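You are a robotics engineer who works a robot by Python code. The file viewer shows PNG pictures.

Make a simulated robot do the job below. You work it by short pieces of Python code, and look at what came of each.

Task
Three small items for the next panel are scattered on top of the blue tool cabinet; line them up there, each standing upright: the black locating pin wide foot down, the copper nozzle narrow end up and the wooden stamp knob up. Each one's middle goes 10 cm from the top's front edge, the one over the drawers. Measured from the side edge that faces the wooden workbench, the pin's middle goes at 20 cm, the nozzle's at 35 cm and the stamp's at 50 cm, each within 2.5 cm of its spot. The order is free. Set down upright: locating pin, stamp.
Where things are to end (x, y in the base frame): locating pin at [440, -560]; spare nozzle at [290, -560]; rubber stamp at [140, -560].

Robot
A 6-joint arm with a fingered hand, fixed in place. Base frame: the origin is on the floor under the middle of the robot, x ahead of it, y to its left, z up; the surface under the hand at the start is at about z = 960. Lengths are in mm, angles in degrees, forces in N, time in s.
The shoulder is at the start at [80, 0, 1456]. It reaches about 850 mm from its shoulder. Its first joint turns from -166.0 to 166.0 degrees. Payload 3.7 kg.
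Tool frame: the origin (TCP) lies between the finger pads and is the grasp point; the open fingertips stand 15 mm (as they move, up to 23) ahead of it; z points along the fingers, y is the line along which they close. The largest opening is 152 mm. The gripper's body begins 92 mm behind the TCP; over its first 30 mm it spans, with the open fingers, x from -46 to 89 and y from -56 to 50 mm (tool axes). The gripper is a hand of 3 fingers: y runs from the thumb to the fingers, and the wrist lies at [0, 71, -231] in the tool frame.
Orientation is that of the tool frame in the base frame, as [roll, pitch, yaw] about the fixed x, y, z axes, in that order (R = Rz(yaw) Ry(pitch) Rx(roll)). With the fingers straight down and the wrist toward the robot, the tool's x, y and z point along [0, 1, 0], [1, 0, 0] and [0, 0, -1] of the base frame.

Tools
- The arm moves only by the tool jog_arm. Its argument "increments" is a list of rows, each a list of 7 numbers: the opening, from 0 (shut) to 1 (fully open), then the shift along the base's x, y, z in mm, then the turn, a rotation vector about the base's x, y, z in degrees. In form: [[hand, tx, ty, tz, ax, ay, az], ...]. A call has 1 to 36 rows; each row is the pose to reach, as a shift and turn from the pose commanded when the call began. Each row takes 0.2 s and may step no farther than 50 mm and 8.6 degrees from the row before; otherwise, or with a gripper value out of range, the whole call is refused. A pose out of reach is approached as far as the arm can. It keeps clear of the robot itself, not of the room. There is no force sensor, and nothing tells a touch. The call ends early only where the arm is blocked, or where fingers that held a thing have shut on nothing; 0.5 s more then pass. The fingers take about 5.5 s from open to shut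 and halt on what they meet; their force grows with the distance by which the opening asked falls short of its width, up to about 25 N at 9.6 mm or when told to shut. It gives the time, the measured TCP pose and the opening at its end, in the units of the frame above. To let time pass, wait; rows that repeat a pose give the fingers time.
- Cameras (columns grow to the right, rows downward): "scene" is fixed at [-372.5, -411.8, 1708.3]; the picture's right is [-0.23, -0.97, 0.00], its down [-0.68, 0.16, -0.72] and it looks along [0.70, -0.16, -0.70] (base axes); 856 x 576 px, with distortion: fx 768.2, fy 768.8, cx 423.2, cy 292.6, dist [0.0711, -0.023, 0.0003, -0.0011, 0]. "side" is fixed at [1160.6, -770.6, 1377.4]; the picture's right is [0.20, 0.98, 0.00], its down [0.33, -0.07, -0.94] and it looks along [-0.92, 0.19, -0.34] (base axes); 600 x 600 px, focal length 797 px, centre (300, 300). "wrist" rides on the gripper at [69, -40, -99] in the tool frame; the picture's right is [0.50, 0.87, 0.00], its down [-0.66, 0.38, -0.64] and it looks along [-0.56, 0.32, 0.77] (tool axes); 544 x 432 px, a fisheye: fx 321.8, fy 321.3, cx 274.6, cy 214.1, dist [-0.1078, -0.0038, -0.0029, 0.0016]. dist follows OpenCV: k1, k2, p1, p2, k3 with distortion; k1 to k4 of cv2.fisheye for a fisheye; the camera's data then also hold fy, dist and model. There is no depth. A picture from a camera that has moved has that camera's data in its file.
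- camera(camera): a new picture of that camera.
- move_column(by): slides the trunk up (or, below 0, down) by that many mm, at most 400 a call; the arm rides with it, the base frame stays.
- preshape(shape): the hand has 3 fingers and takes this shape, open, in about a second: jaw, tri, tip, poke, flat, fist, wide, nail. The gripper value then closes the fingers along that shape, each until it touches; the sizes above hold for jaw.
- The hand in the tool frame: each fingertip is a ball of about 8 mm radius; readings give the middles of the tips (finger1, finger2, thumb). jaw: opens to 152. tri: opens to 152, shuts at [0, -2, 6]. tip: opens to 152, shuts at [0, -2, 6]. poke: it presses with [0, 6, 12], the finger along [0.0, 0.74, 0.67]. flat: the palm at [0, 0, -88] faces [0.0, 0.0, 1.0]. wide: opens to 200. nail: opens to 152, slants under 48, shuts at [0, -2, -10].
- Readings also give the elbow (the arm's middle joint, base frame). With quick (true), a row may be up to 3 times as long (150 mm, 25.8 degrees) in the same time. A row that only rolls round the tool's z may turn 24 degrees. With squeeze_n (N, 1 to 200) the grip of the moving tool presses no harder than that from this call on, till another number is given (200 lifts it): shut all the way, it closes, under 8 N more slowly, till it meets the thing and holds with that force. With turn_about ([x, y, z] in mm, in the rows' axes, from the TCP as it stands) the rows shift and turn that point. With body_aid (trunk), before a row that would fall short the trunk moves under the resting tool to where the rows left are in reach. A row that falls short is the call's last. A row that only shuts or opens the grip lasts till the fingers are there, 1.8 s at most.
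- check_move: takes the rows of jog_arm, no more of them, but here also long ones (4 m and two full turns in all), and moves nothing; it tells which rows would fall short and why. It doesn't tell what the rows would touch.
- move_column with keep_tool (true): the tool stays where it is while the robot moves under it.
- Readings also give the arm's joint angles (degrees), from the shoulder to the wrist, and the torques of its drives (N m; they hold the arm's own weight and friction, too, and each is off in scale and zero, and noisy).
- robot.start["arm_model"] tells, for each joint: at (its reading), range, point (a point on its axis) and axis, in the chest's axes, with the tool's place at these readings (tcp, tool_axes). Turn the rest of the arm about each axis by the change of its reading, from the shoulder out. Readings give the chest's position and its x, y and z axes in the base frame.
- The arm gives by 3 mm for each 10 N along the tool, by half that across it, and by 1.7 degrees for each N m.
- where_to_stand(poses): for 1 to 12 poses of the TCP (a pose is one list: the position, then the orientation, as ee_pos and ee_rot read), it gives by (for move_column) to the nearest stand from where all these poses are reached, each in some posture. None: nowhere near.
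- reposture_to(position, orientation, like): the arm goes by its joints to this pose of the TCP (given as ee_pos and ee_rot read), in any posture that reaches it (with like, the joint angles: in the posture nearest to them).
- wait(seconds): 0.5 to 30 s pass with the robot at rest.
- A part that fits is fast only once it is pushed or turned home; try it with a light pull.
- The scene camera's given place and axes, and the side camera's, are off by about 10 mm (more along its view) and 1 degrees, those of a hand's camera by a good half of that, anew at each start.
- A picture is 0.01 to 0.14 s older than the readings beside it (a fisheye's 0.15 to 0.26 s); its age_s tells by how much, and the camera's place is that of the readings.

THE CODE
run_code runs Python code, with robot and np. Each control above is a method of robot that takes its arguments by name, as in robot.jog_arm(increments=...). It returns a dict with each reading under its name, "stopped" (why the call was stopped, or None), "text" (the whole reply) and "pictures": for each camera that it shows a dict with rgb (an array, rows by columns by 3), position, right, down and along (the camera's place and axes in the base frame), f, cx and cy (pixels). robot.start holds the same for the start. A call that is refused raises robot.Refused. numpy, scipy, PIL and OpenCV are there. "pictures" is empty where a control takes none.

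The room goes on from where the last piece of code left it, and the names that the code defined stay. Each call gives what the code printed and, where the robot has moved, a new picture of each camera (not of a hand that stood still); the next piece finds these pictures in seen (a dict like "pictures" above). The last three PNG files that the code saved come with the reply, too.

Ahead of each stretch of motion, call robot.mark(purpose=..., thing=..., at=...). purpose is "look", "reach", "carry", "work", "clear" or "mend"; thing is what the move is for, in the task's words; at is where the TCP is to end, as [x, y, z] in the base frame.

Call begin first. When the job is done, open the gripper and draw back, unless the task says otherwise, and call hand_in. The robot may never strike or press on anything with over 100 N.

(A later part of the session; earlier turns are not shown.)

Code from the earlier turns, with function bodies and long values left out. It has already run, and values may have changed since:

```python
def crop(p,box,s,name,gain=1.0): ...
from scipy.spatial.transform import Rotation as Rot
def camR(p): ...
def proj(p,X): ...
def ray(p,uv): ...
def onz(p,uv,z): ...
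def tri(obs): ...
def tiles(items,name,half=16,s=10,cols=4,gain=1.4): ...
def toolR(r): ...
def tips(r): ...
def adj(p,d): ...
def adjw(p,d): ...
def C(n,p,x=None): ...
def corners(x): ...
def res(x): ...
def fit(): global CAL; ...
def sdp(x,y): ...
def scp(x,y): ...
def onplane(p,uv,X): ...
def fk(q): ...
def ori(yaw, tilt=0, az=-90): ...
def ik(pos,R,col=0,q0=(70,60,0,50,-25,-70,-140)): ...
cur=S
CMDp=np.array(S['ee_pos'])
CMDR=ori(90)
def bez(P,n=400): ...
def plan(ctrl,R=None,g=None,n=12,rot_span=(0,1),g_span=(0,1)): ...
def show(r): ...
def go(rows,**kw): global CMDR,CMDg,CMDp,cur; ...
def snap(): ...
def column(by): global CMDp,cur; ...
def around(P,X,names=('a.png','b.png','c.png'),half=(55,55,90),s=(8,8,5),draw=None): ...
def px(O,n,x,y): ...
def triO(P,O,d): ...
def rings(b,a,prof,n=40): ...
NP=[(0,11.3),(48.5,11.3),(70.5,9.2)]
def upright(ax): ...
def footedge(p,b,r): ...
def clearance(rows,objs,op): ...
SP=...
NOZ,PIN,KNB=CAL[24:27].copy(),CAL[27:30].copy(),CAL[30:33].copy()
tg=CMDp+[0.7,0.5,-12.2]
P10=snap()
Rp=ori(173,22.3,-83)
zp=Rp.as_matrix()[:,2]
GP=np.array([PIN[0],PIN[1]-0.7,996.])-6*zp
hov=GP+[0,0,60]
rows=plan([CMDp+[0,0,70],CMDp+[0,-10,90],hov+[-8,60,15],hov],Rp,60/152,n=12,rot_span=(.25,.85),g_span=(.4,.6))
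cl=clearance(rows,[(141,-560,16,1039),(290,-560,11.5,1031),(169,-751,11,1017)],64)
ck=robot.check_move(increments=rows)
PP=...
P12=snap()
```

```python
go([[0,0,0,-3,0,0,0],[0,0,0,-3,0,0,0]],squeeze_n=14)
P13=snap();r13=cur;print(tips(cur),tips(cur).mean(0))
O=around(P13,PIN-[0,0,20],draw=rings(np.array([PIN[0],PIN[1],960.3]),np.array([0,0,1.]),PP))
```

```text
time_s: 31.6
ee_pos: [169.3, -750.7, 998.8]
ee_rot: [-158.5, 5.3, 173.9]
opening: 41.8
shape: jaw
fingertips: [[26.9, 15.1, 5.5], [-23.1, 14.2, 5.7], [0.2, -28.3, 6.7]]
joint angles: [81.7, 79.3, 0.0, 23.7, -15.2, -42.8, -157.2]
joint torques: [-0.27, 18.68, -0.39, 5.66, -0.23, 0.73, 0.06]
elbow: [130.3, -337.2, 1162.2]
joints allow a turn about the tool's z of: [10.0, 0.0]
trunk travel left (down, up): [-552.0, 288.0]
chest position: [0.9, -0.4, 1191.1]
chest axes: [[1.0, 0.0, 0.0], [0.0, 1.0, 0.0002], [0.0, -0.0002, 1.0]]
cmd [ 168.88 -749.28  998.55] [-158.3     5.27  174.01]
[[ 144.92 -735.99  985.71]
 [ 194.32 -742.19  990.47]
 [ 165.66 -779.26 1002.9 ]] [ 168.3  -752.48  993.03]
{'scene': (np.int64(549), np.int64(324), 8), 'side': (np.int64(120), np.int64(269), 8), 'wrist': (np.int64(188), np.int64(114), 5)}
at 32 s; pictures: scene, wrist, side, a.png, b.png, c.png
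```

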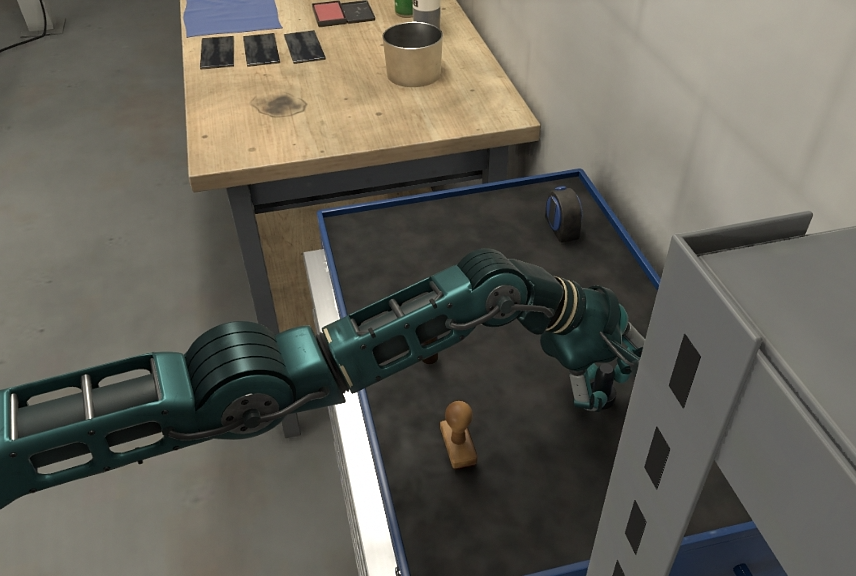

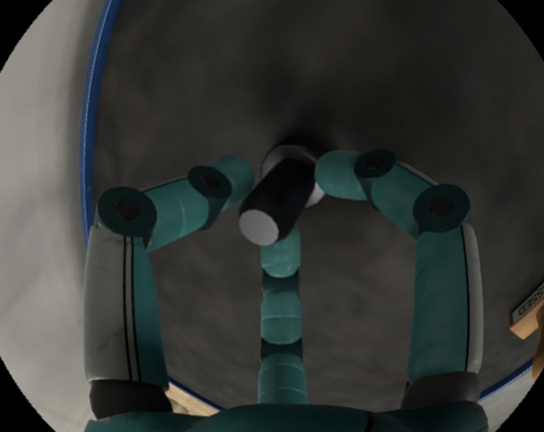

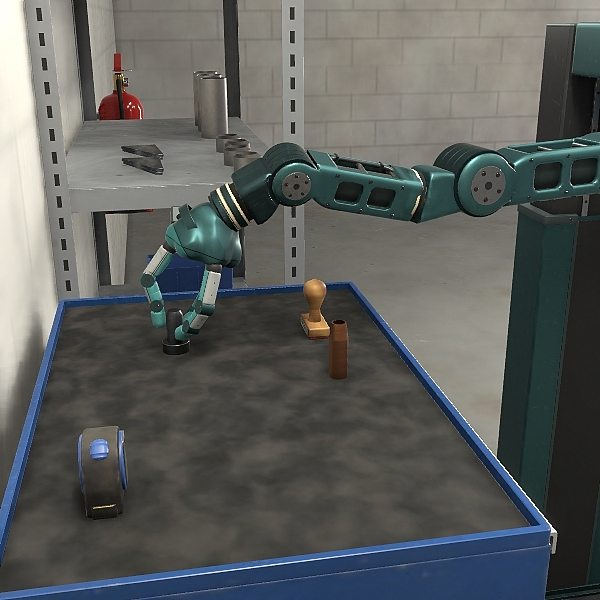

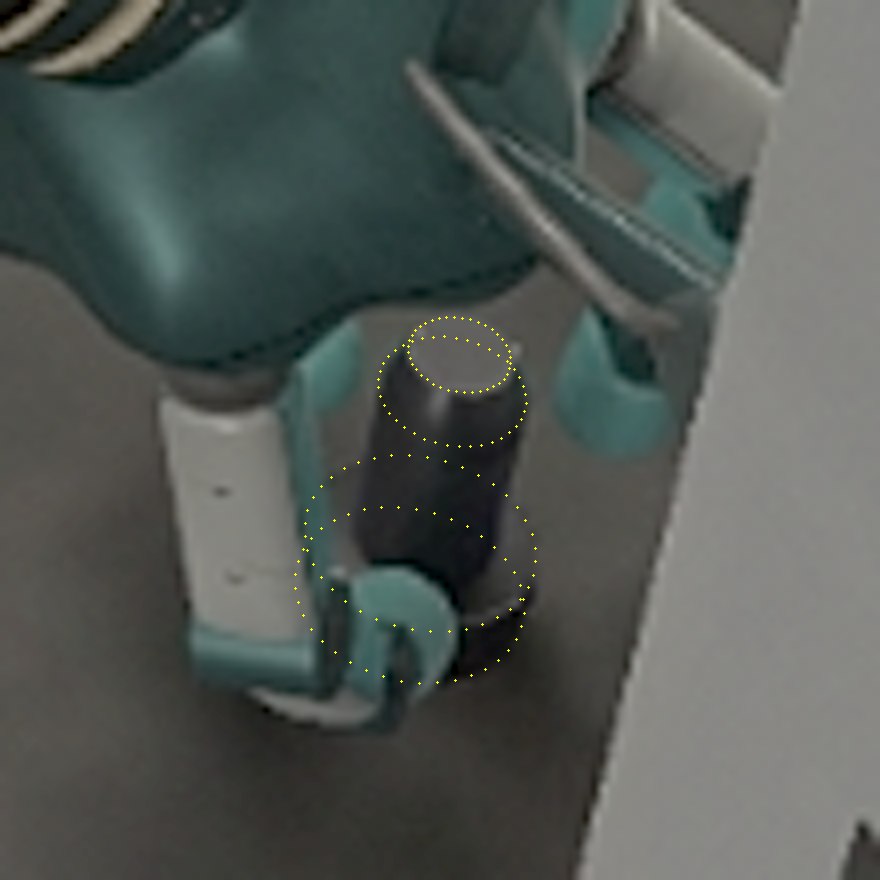

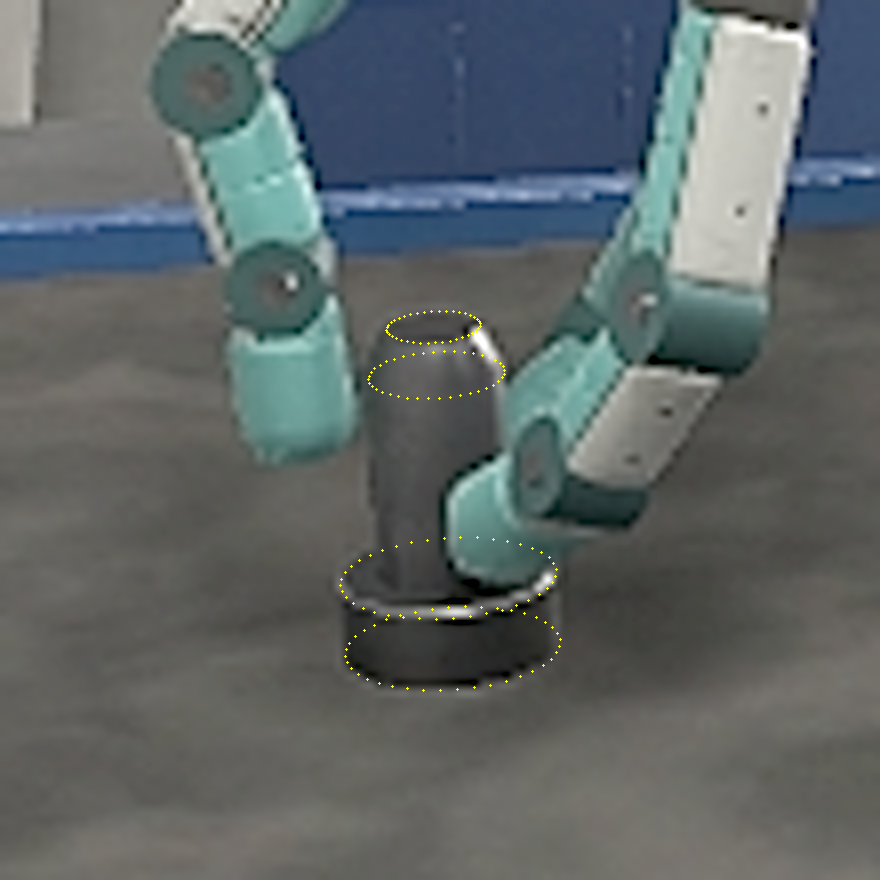

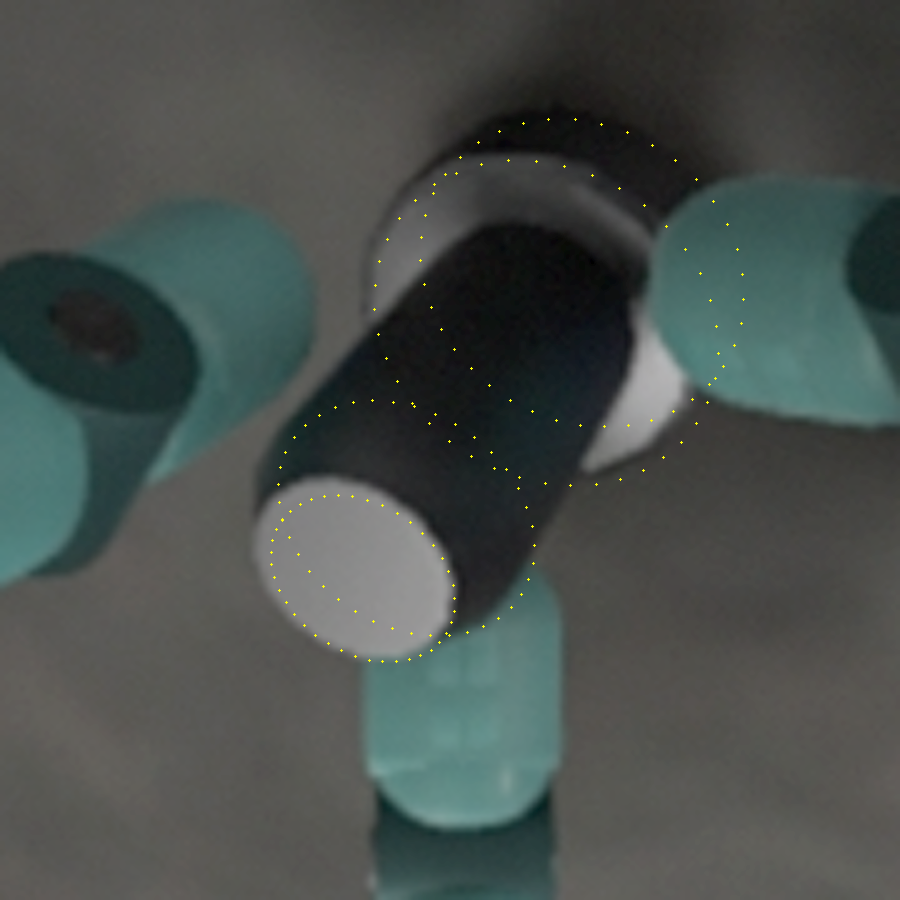

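```python
r=robot.camera(camera='wrist');print(r['text'])
P13=snap()
O=around(P13,PIN-[0,0,20],draw=rings(np.array([PIN[0],PIN[1],960.3]),np.array([0,0,1.]),PP))
```

```text
taken
{'scene': (np.int64(549), np.int64(324), 8), 'side': (np.int64(120), np.int64(269), 8), 'wrist': (np.int64(189), np.int64(114), 5)}
at 32 s; pictures: a.png, b.png, c.png
```

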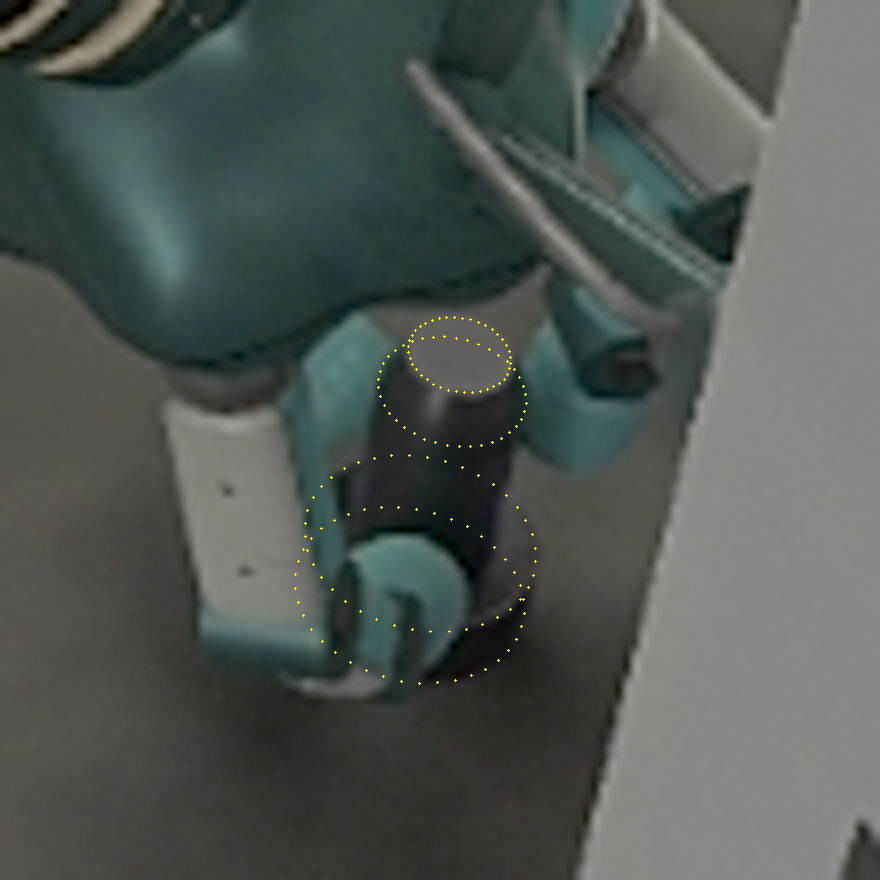

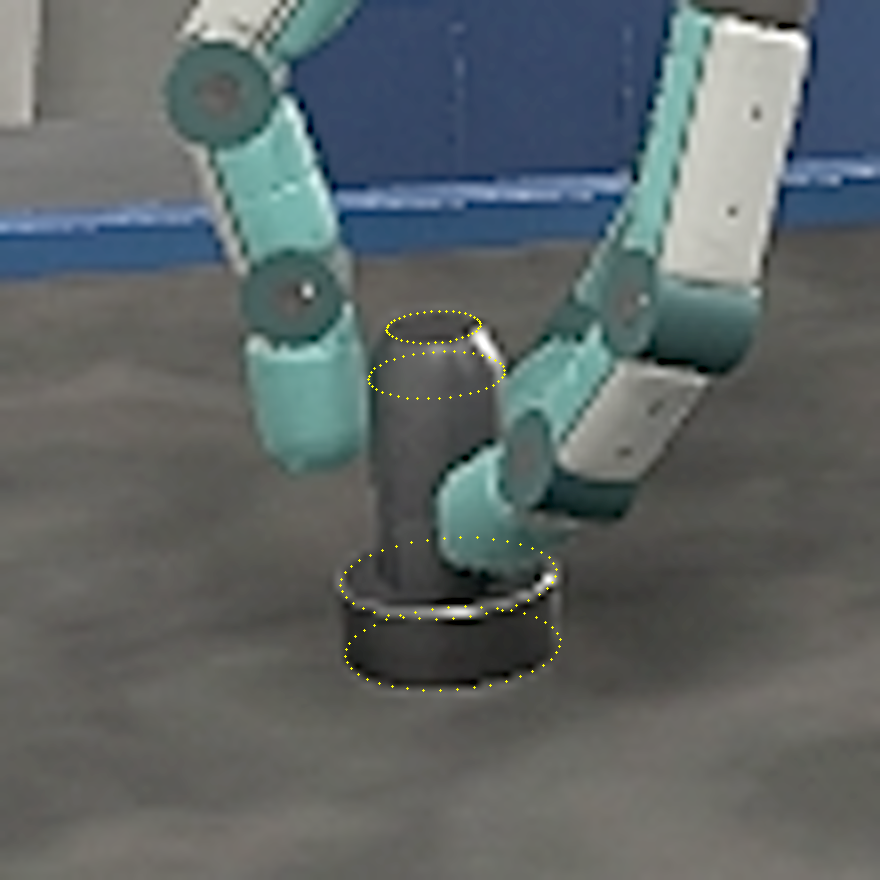

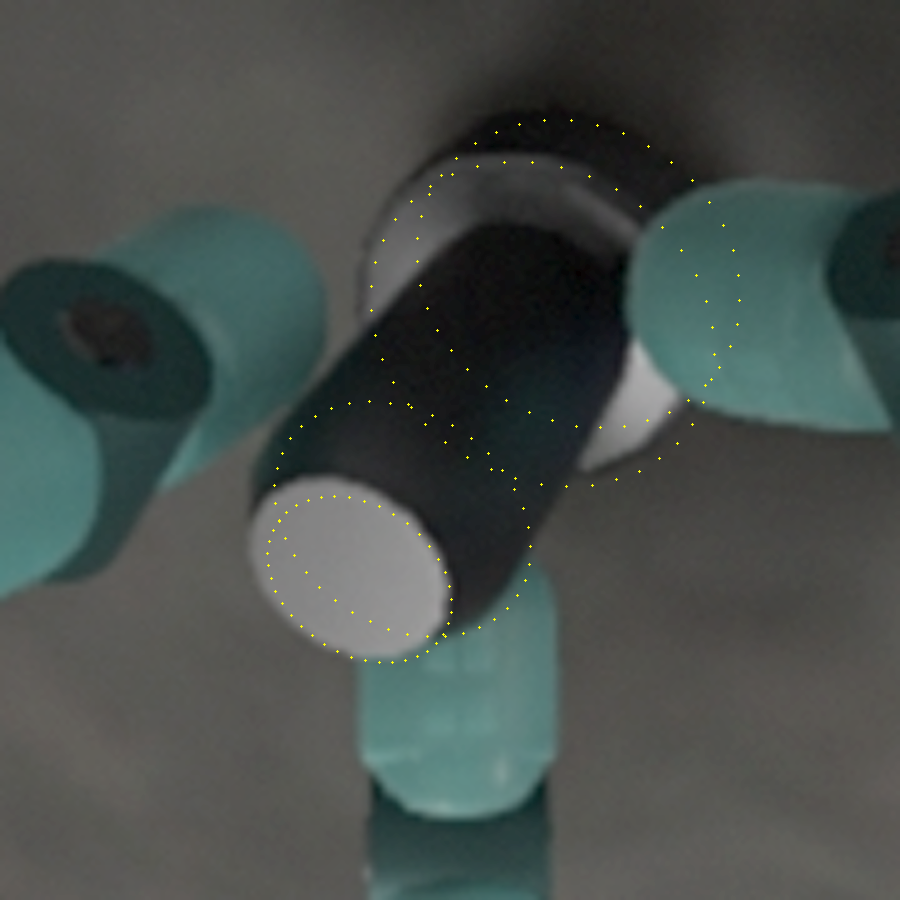

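```python
cur=robot.wait(seconds=1.0);print(cur['text'])
P13=snap();r13=cur
O=around(P13,PIN-[0,0,20],draw=rings(np.array([PIN[0],PIN[1],960.3]),np.array([0,0,1.]),PP))
```

```text
time_s: 33.2
ee_pos: [169.4, -750.4, 998.5]
ee_rot: [-158.6, 5.3, 173.9]
opening: 20.3
shape: jaw
fingertips: [[16.2, 9.0, 6.0], [-14.9, 7.4, 6.5], [0.4, -19.0, 5.6]]
joint angles: [81.7, 79.3, 0.0, 23.6, -15.1, -42.8, -157.2]
joint torques: [0.7, 19.84, -0.6, 5.05, -0.32, 0.92, 0.0]
elbow: [130.3, -337.2, 1162.2]
trunk travel left (down, up): [-552.0, 288.0]
chest position: [0.9, -0.3, 1191.1]
chest axes: [[1.0, 0.0, 0.0], [0.0, 1.0, 0.0002], [0.0, -0.0002, 1.0]]
{'scene': (np.int64(549), np.int64(324), 8), 'side': (np.int64(120), np.int64(269), 8), 'wrist': (np.int64(187), np.int64(113), 5)}
at 33 s; pictures: scene, wrist, side, a.png, b.png, c.png
```

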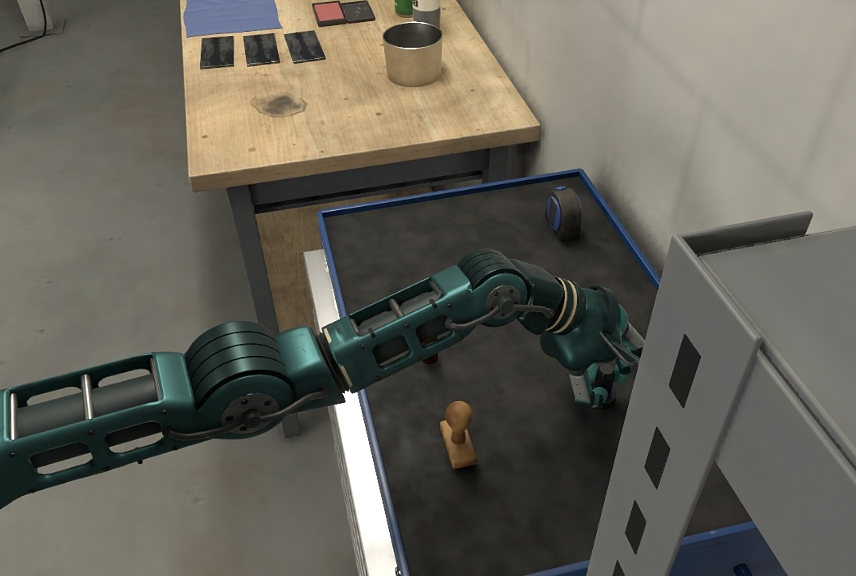

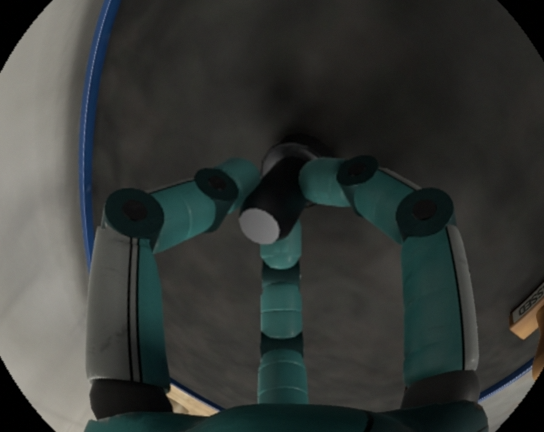

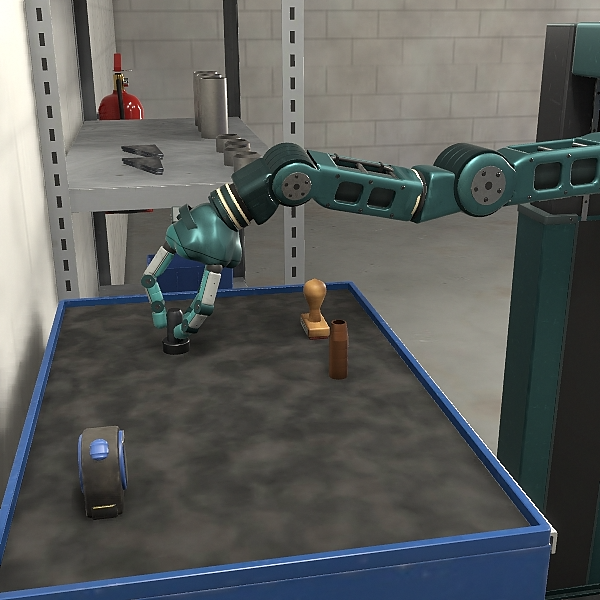

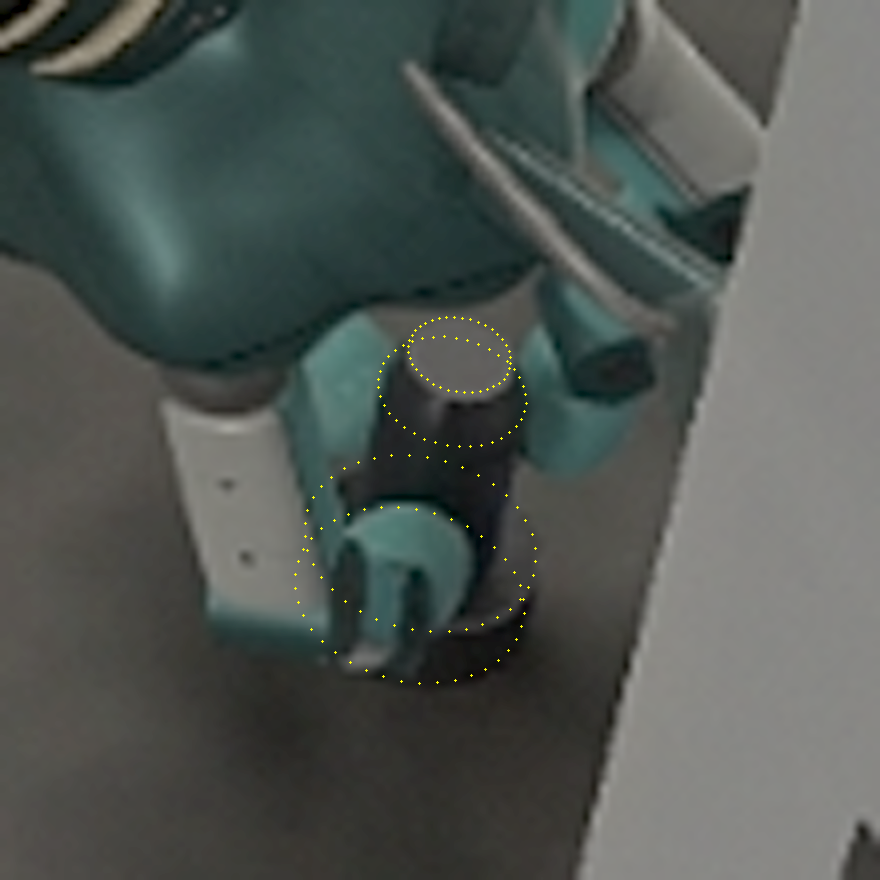

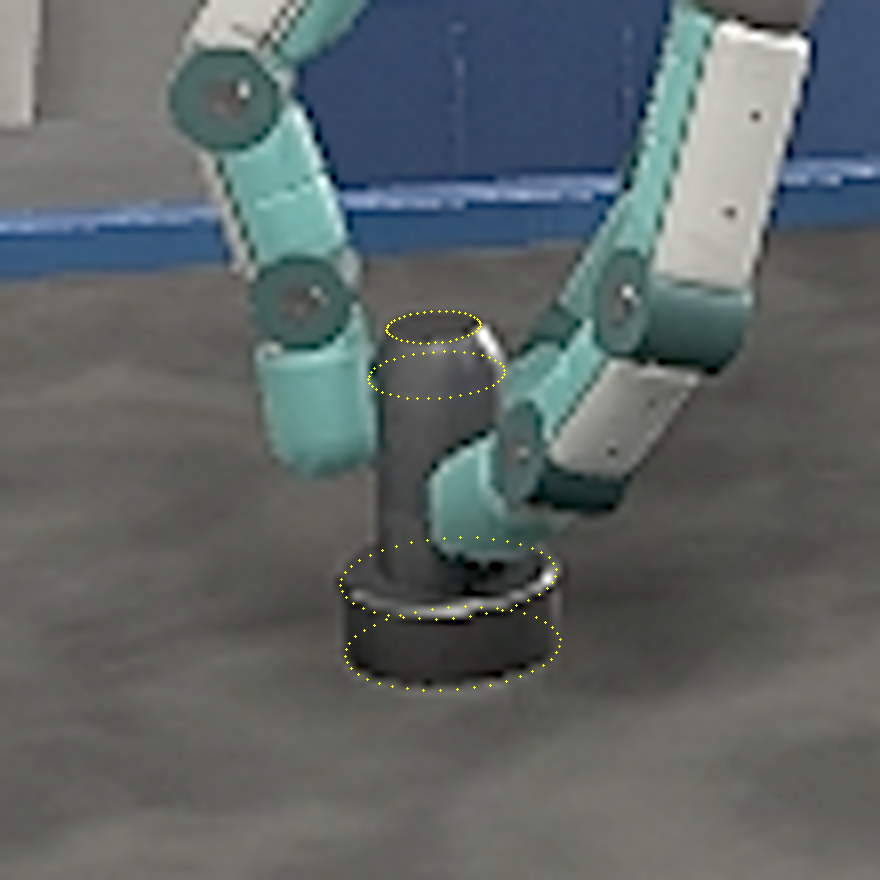

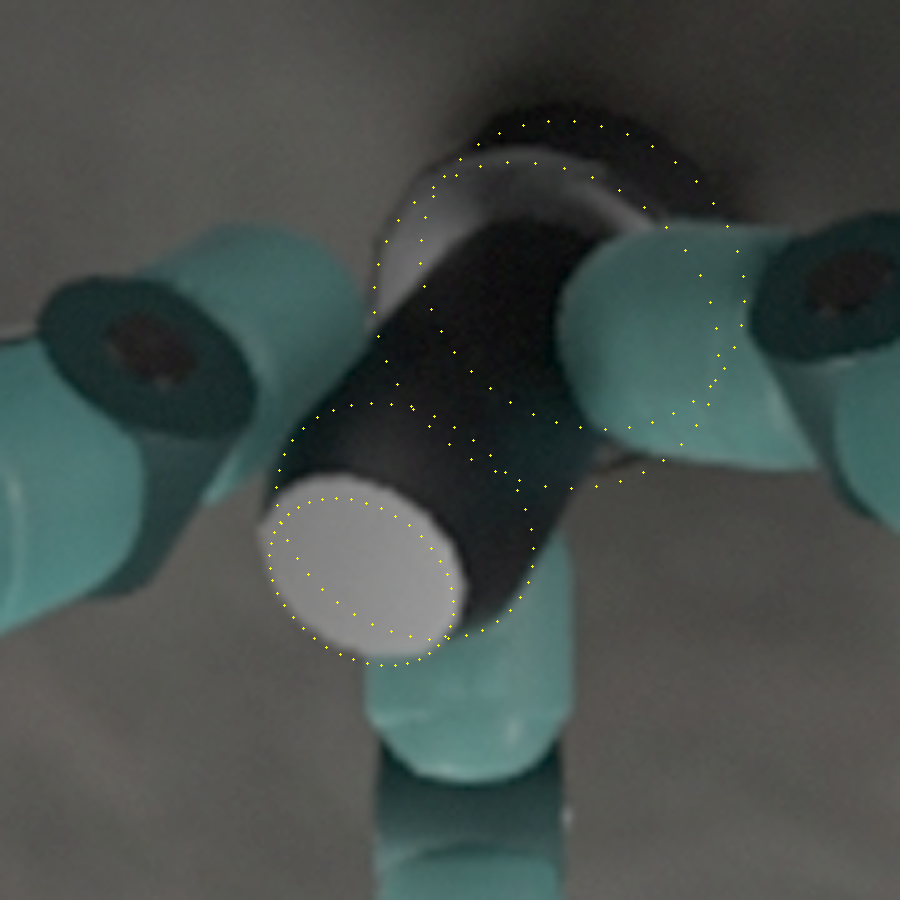

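```python
tg=CMDp+np.array([440-168.5,-560+751,10.])
rows=plan([CMDp+[0,8,75],[400,-700,1065],tg+[0,-10,70],tg],n=18)
cl=clearance(rows,[(290,-560,11.5,1031),(141,-560,30,1039),(508,-825,45,1035)],21);print(cl)
path=CMDp+np.array(rows)[:,1:4];dn=np.hypot(path[:,0]-290,path[:,1]+560).min();print(dn,path[:,2].max(),ik(tg,CMDR,-265))
print([int(ik(p,CMDR,-265)[0][3]) for p in path])
ck=robot.check_move(increments=rows);print(ck['text'])
if cl.min()>20 and dn>70 and 'every row' in ck['text']:
    robot.mark(purpose="carry",thing="locating pin",at=list(map(float,tg-[0,0,10])))
    go(rows)
    P14=snap();r14=cur
    O=around(P14,tg-[0,0,10],draw=rings(np.array([440,-560,970.3]),np.array([0,0,1.]),PP))
```

```text
[ 70.3  102.65 157.64]
120.67070754427863 1062.9731437536618 (array([  49.,   61.,    0.,   68.,  -39.,  -79., -140.]), np.float64(0.0))
[27, 29, 31, 33, 35, 38, 40, 42, 45, 48, 51, 54, 58, 62, 65, 67, 68, 68]
every row is in reach
fingertips at the last pose, as now bent (base frame): [[426.0, -551.0, 998.0], [455.0, -555.0, 1002.0], [438.0, -578.0, 1010.0]]
time_s: 37.2
ee_pos: [440.8, -558.7, 1008.4]
ee_rot: [-158.6, 5.2, 173.8]
opening: 19.9
shape: jaw
fingertips: [[15.8, 8.3, 6.3], [-12.6, 8.1, 5.7], [0.6, -18.1, 5.3]]
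joint angles: [48.5, 61.6, 0.0, 67.1, -39.2, -79.0, -140.0]
joint torques: [0.79, 19.25, -0.05, 4.96, -0.71, 1.06, 0.06]
elbow: [289.5, -238.8, 1061.5]
joints allow a turn about the tool's z of: [50.0, -30.0]
trunk travel left (down, up): [-552.0, 288.0]
chest position: [1.2, -0.6, 1191.1]
chest axes: [[1.0, 0.0, -0.0003], [0.0, 1.0, 0.0004], [0.0003, -0.0004, 1.0]]
cmd [ 440.38 -558.28 1008.55] [-158.3     5.27  174.01]
{'scene': (np.int64(346), np.int64(208), 8), 'side': (np.int64(320), np.int64(348), 8), 'wrist': (np.int64(198), np.int64(103), 5)}
at 37 s; pictures: scene, wrist, side, a.png, b.png, c.png
```

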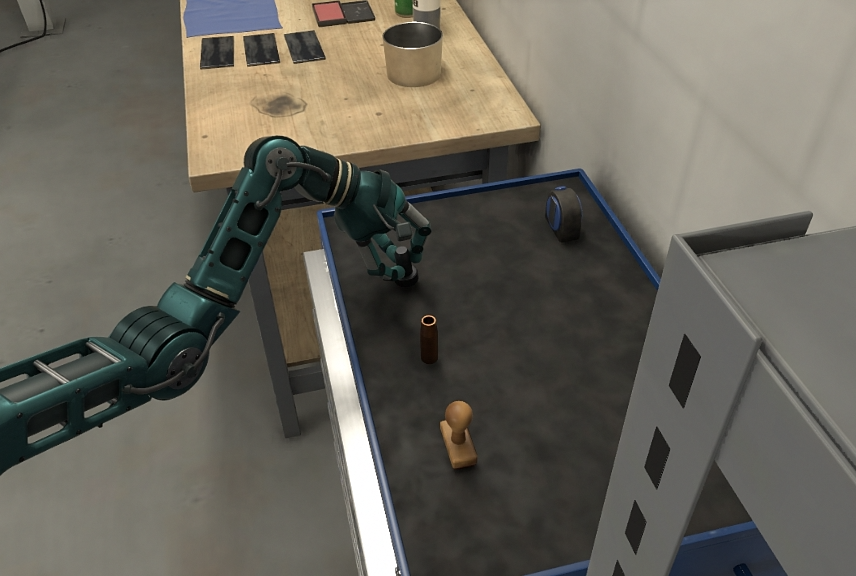

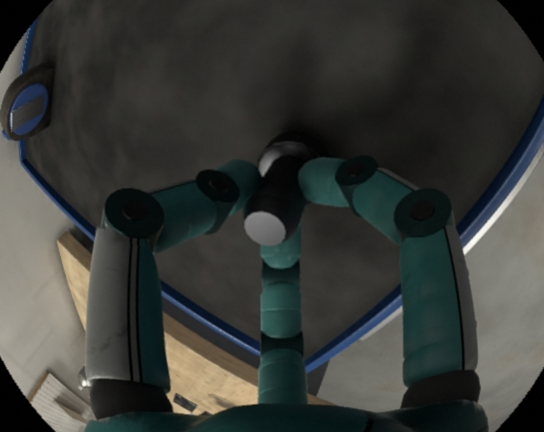

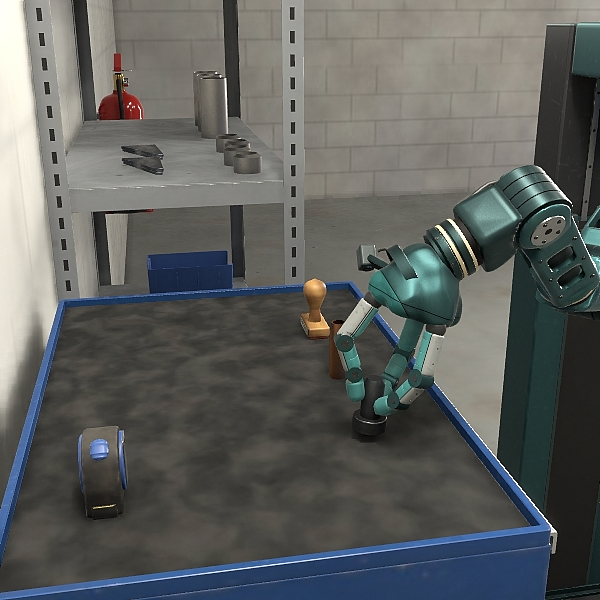

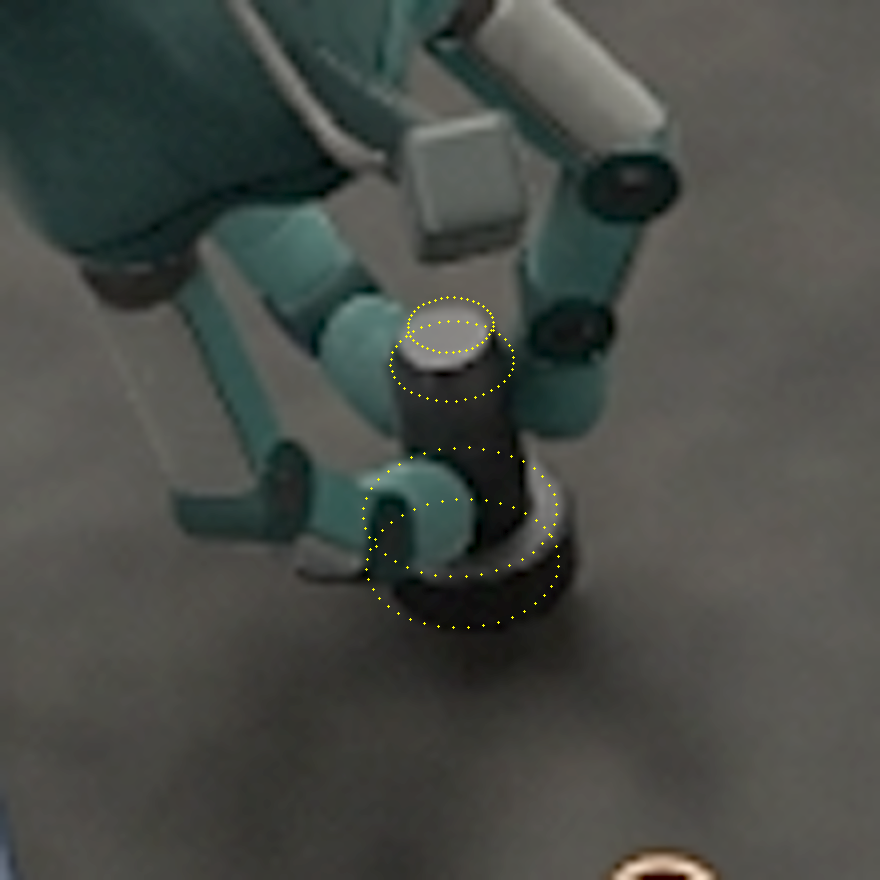

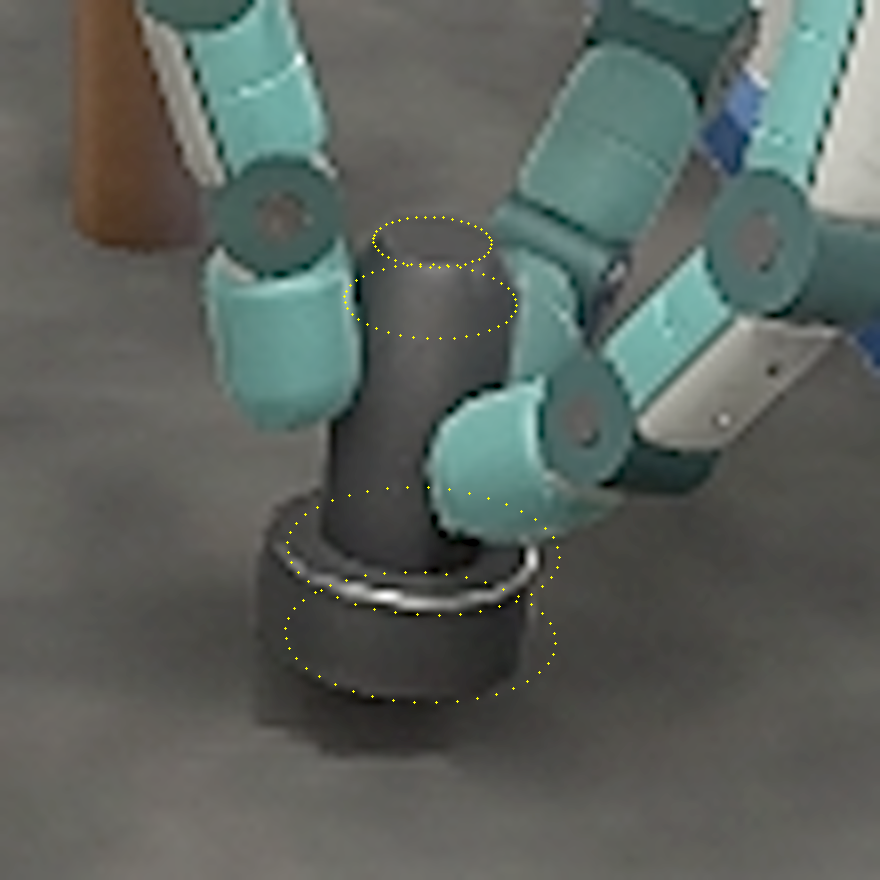

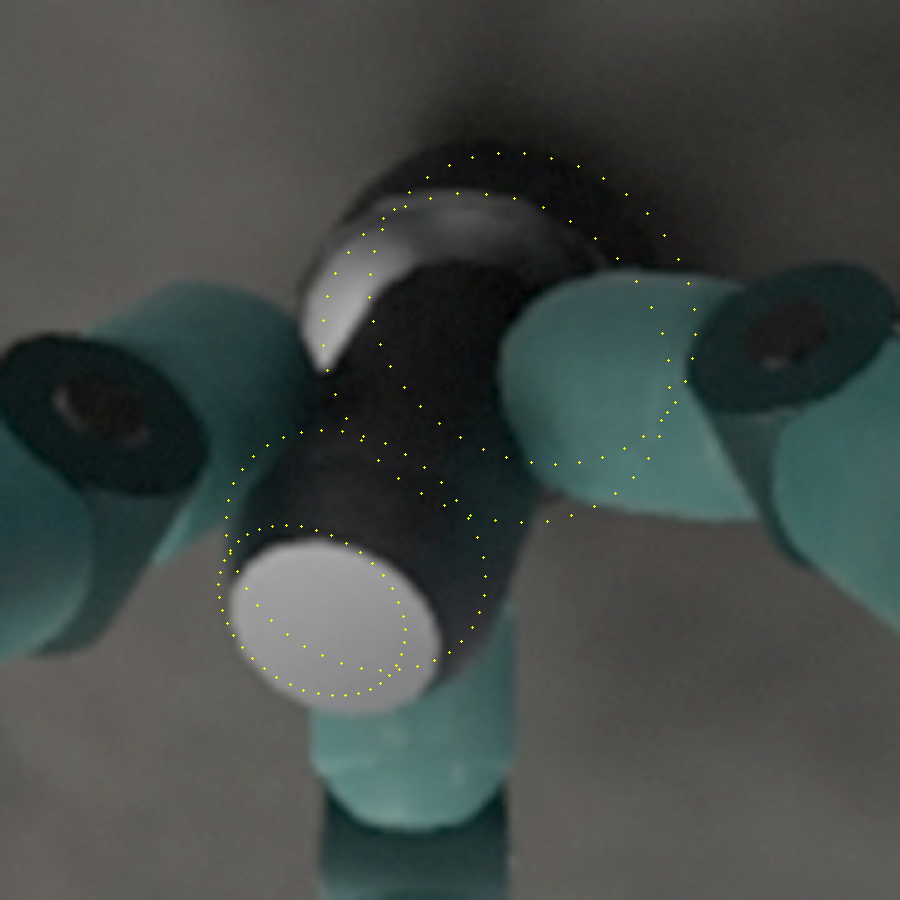

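```python
top,e=triO(P14,O,{'scene':(445,336),'side':(440,240),'wrist':(336,627)});print(top,e)
bot,e=triO(P14,O,{'scene':(482,566),'side':(388,632)});print(bot,e)
ax=top-bot;lean=np.degrees(np.arccos(ax[2]/np.linalg.norm(ax)));print(np.linalg.norm(ax),lean)
Q=upright(ax)
tg=np.array([440,-560.5,959.3])+Q.apply(CMDp-bot);print(tg,Q.as_rotvec(degrees=True))
if lean<8 and 995.5<tg[2]<1000:
    robot.mark(purpose="carry",thing="locating pin",at=list(map(float,tg)))
    go(plan([tg+[0,0,6],tg],Q*CMDR,n=5,rot_span=(0,.7)))
    P15=snap();r15=cur
    O=around(P15,tg-[0,0,10],draw=rings(np.array([440,-560,960.3]),np.array([0,0,1.]),PP))
```

```text
[ 439.03 -558.37 1026.21] [array([-0.3, -0.5]), array([0.3, 0.1]), array([-0.1, -2.8])]
[ 438.14 -563.51  970.3 ] [array([0.2, 0. ]), array([ 0.3, -0. ])]
56.16242782362519 5.331326381714725
[ 441.63 -558.8   997.9 ] [ 5.25 -0.9   0.  ]
time_s: 38.7
ee_pos: [442.1, -559.0, 998.4]
ee_rot: [-163.3, 5.7, 173.4]
opening: 20.3
shape: jaw
fingertips: [[15.8, 8.3, 6.3], [-12.7, 6.7, 5.0], [-0.1, -17.4, 6.0]]
joint angles: [49.9, 63.9, 0.0, 62.1, -35.4, -80.0, -139.2]
joint torques: [0.16, 17.87, -0.11, 4.03, -0.61, 0.58, -0.06]
elbow: [287.7, -246.1, 1072.8]
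joints allow a turn about the tool's z of: [40.0, -30.0]
trunk travel left (down, up): [-552.0, 288.0]
chest position: [1.1, -0.3, 1191.2]
chest axes: [[1.0, 0.0, -0.0001], [0.0, 1.0, 0.0002], [0.0001, -0.0002, 1.0]]
cmd [ 441.63 -558.8   997.9 ] [-163.65    5.59  173.5 ]
{'scene': (np.int64(347), np.int64(213), 8), 'side': (np.int64(319), np.int64(357), 8), 'wrist': (np.int64(193), np.int64(102), 5)}
at 39 s; pictures: scene, wrist, side, a.png, b.png, c.png
```

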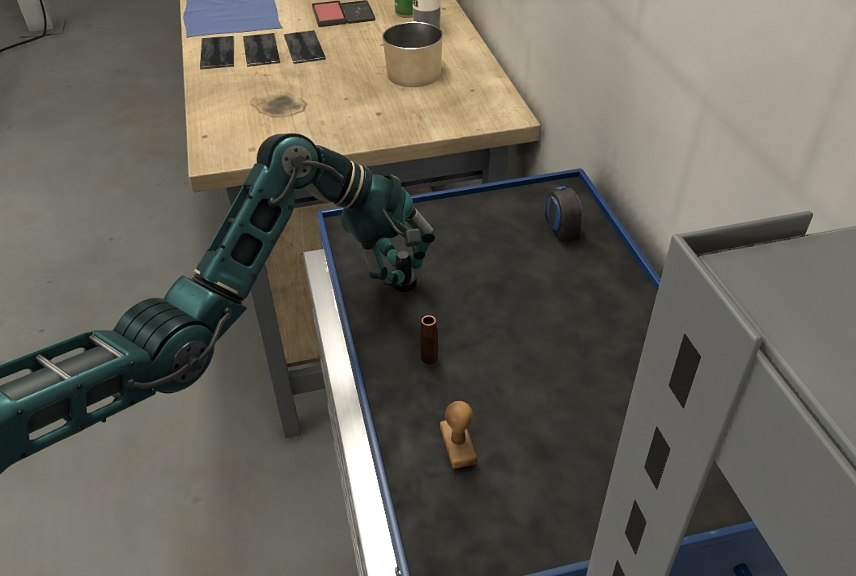

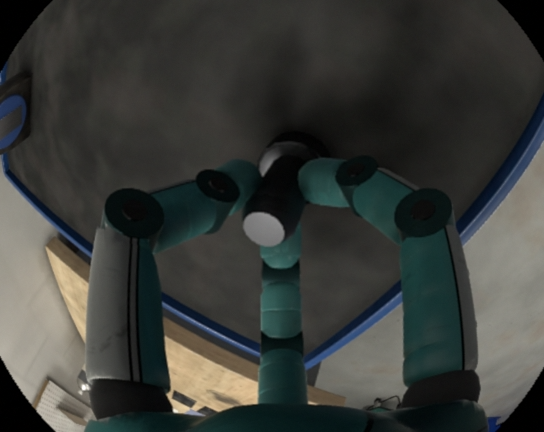

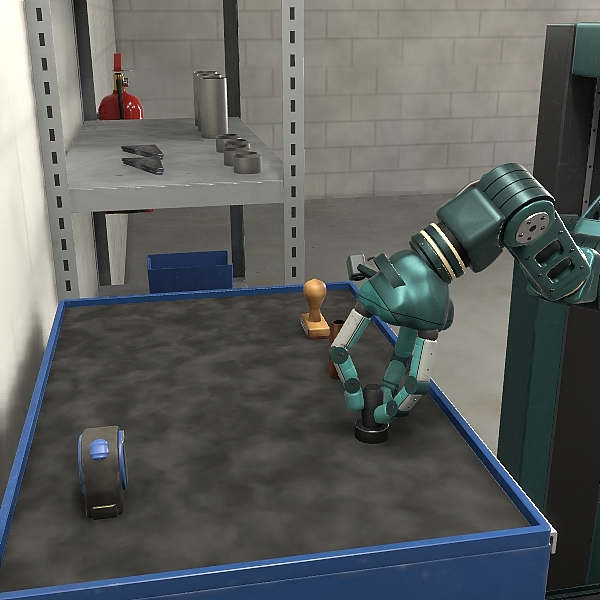

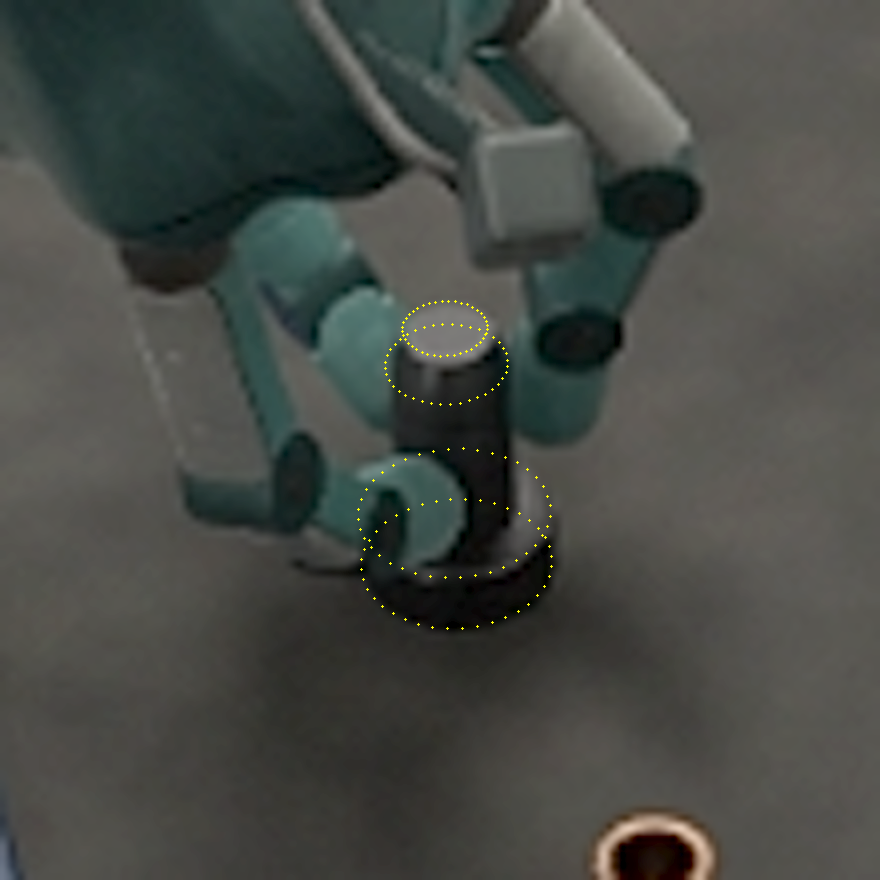

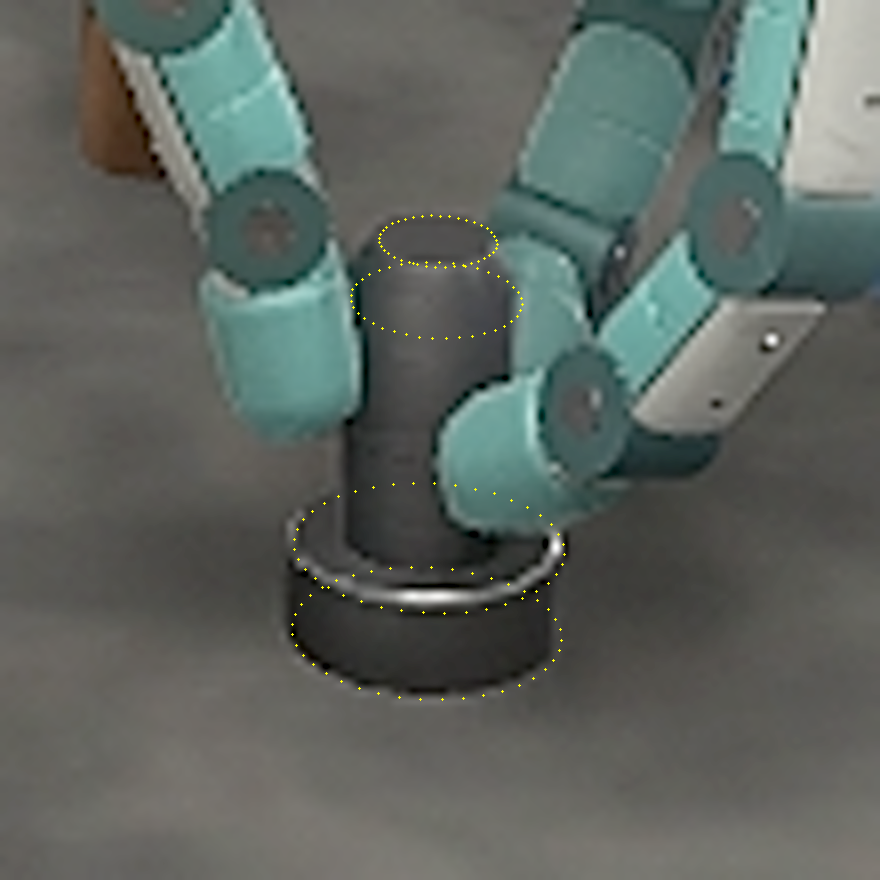

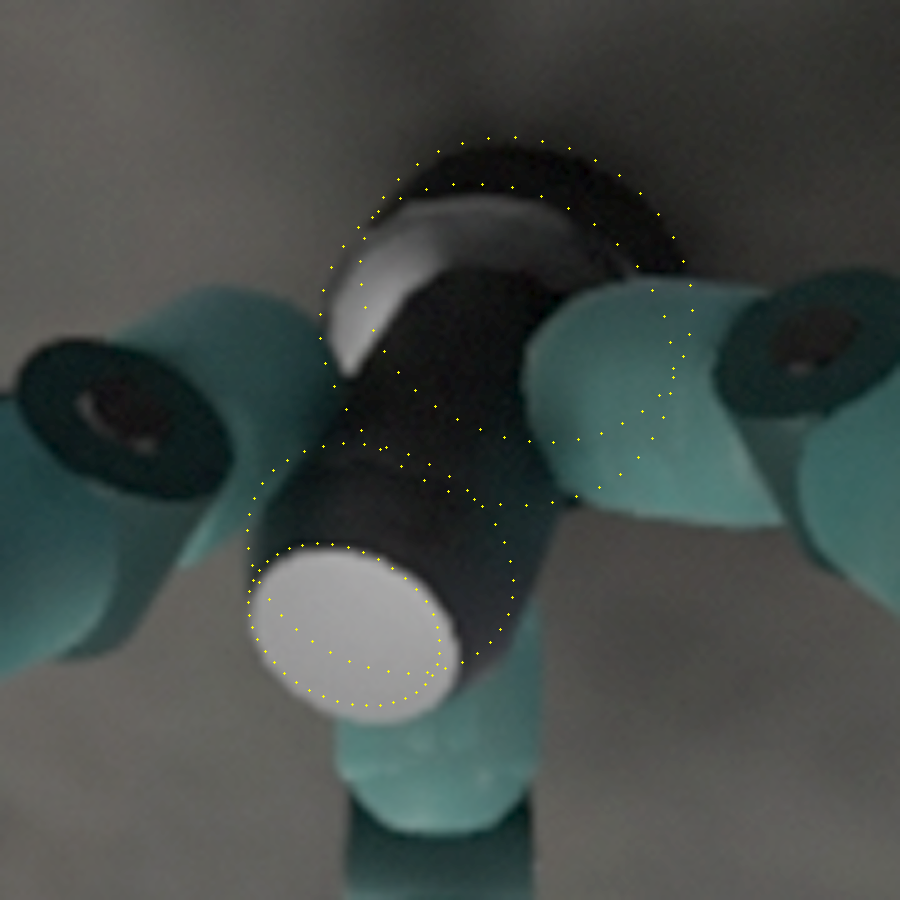

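```python
end=CMDp+[-5,15,150]
robot.mark(purpose="clear",thing="locating pin",at=list(map(float,end)))
go([[62/152,0,0,0,0,0,0]])
rows=plan([CMDp+[0,0,90],end],None,105/152,n=8)
cl=clearance(rows,[(440,-560,11,1017),(290,-560,11.5,1031)],60);print(cl)
ck=robot.check_move(increments=rows);print(ck['text'])
if cl.min()>8 and 'every row' in ck['text'] and cur['opening']>50:
    go(rows)
    P16=snap()
    Z=np.array([0,0,1.])
    D=np.vstack([rings(np.array([x,-560,960.3]),Z,pr,24) for x,pr in((440,PP),(290,NP),(140,SP))])
    O=around(P16,np.array([280,-560,990]),half=(130,100,200),s=(4,5,2),draw=D)
```

```text
time_s: 40.2
ee_pos: [441.2, -560.2, 997.9]
ee_rot: [-163.3, 5.7, 173.4]
opening: 61.7
shape: jaw
fingertips: [[34.1, 18.8, 5.5], [-34.0, 19.9, 6.5], [-0.7, -39.8, 6.0]]
joint angles: [49.9, 63.9, 0.0, 62.1, -35.4, -80.0, -139.2]
joint torques: [0.72, 17.87, -0.42, 4.75, -0.62, 0.65, 0.03]
elbow: [287.7, -246.1, 1072.8]
joints allow a turn about the tool's z of: [40.0, -30.0]
trunk travel left (down, up): [-552.0, 288.0]
chest position: [0.9, -0.3, 1191.1]
chest axes: [[1.0, 0.0, 0.0], [0.0, 1.0, 0.0002], [0.0, -0.0002, 1.0]]
cmd [ 441.63 -558.8   997.9 ] [-163.65    5.59  173.5 ]
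[15.12 89.93]
every row is in reach
fingertips at the last pose, as now bent (base frame): [[406.0, -524.0, 1134.0], [473.0, -531.0, 1140.0], [431.0, -583.0, 1153.0]]
time_s: 42.3
ee_pos: [437.4, -543.8, 1146.4]
ee_rot: [-163.3, 5.7, 173.4]
opening: 102.3
shape: jaw
fingertips: [[52.3, 30.1, 6.0], [-51.9, 29.9, 6.2], [0.0, -60.5, 5.7]]
joint angles: [49.2, 80.9, 0.0, 58.2, -35.3, -91.1, -146.4]
joint torques: [0.07, 18.5, -0.36, 4.01, -0.5, 0.84, 0.08]
elbow: [303.5, -258.6, 1170.5]
joints allow a turn about the tool's z of: [40.0, -20.0]
trunk travel left (down, up): [-552.0, 288.0]
chest position: [1.0, -0.3, 1191.1]
chest axes: [[1.0, 0.0, -0.0001], [0.0, 1.0, 0.0001], [0.0001, -0.0001, 1.0]]
cmd [ 436.63 -543.8  1147.9 ] [-163.65    5.59  173.5 ]
{'scene': (np.int64(300), np.int64(217), 4), 'side': (np.int64(237), np.int64(250), 5), 'wrist': (np.int64(188), 0, 2)}
at 42 s; pictures: scene, wrist, side, a.png, b.png, c.png
```

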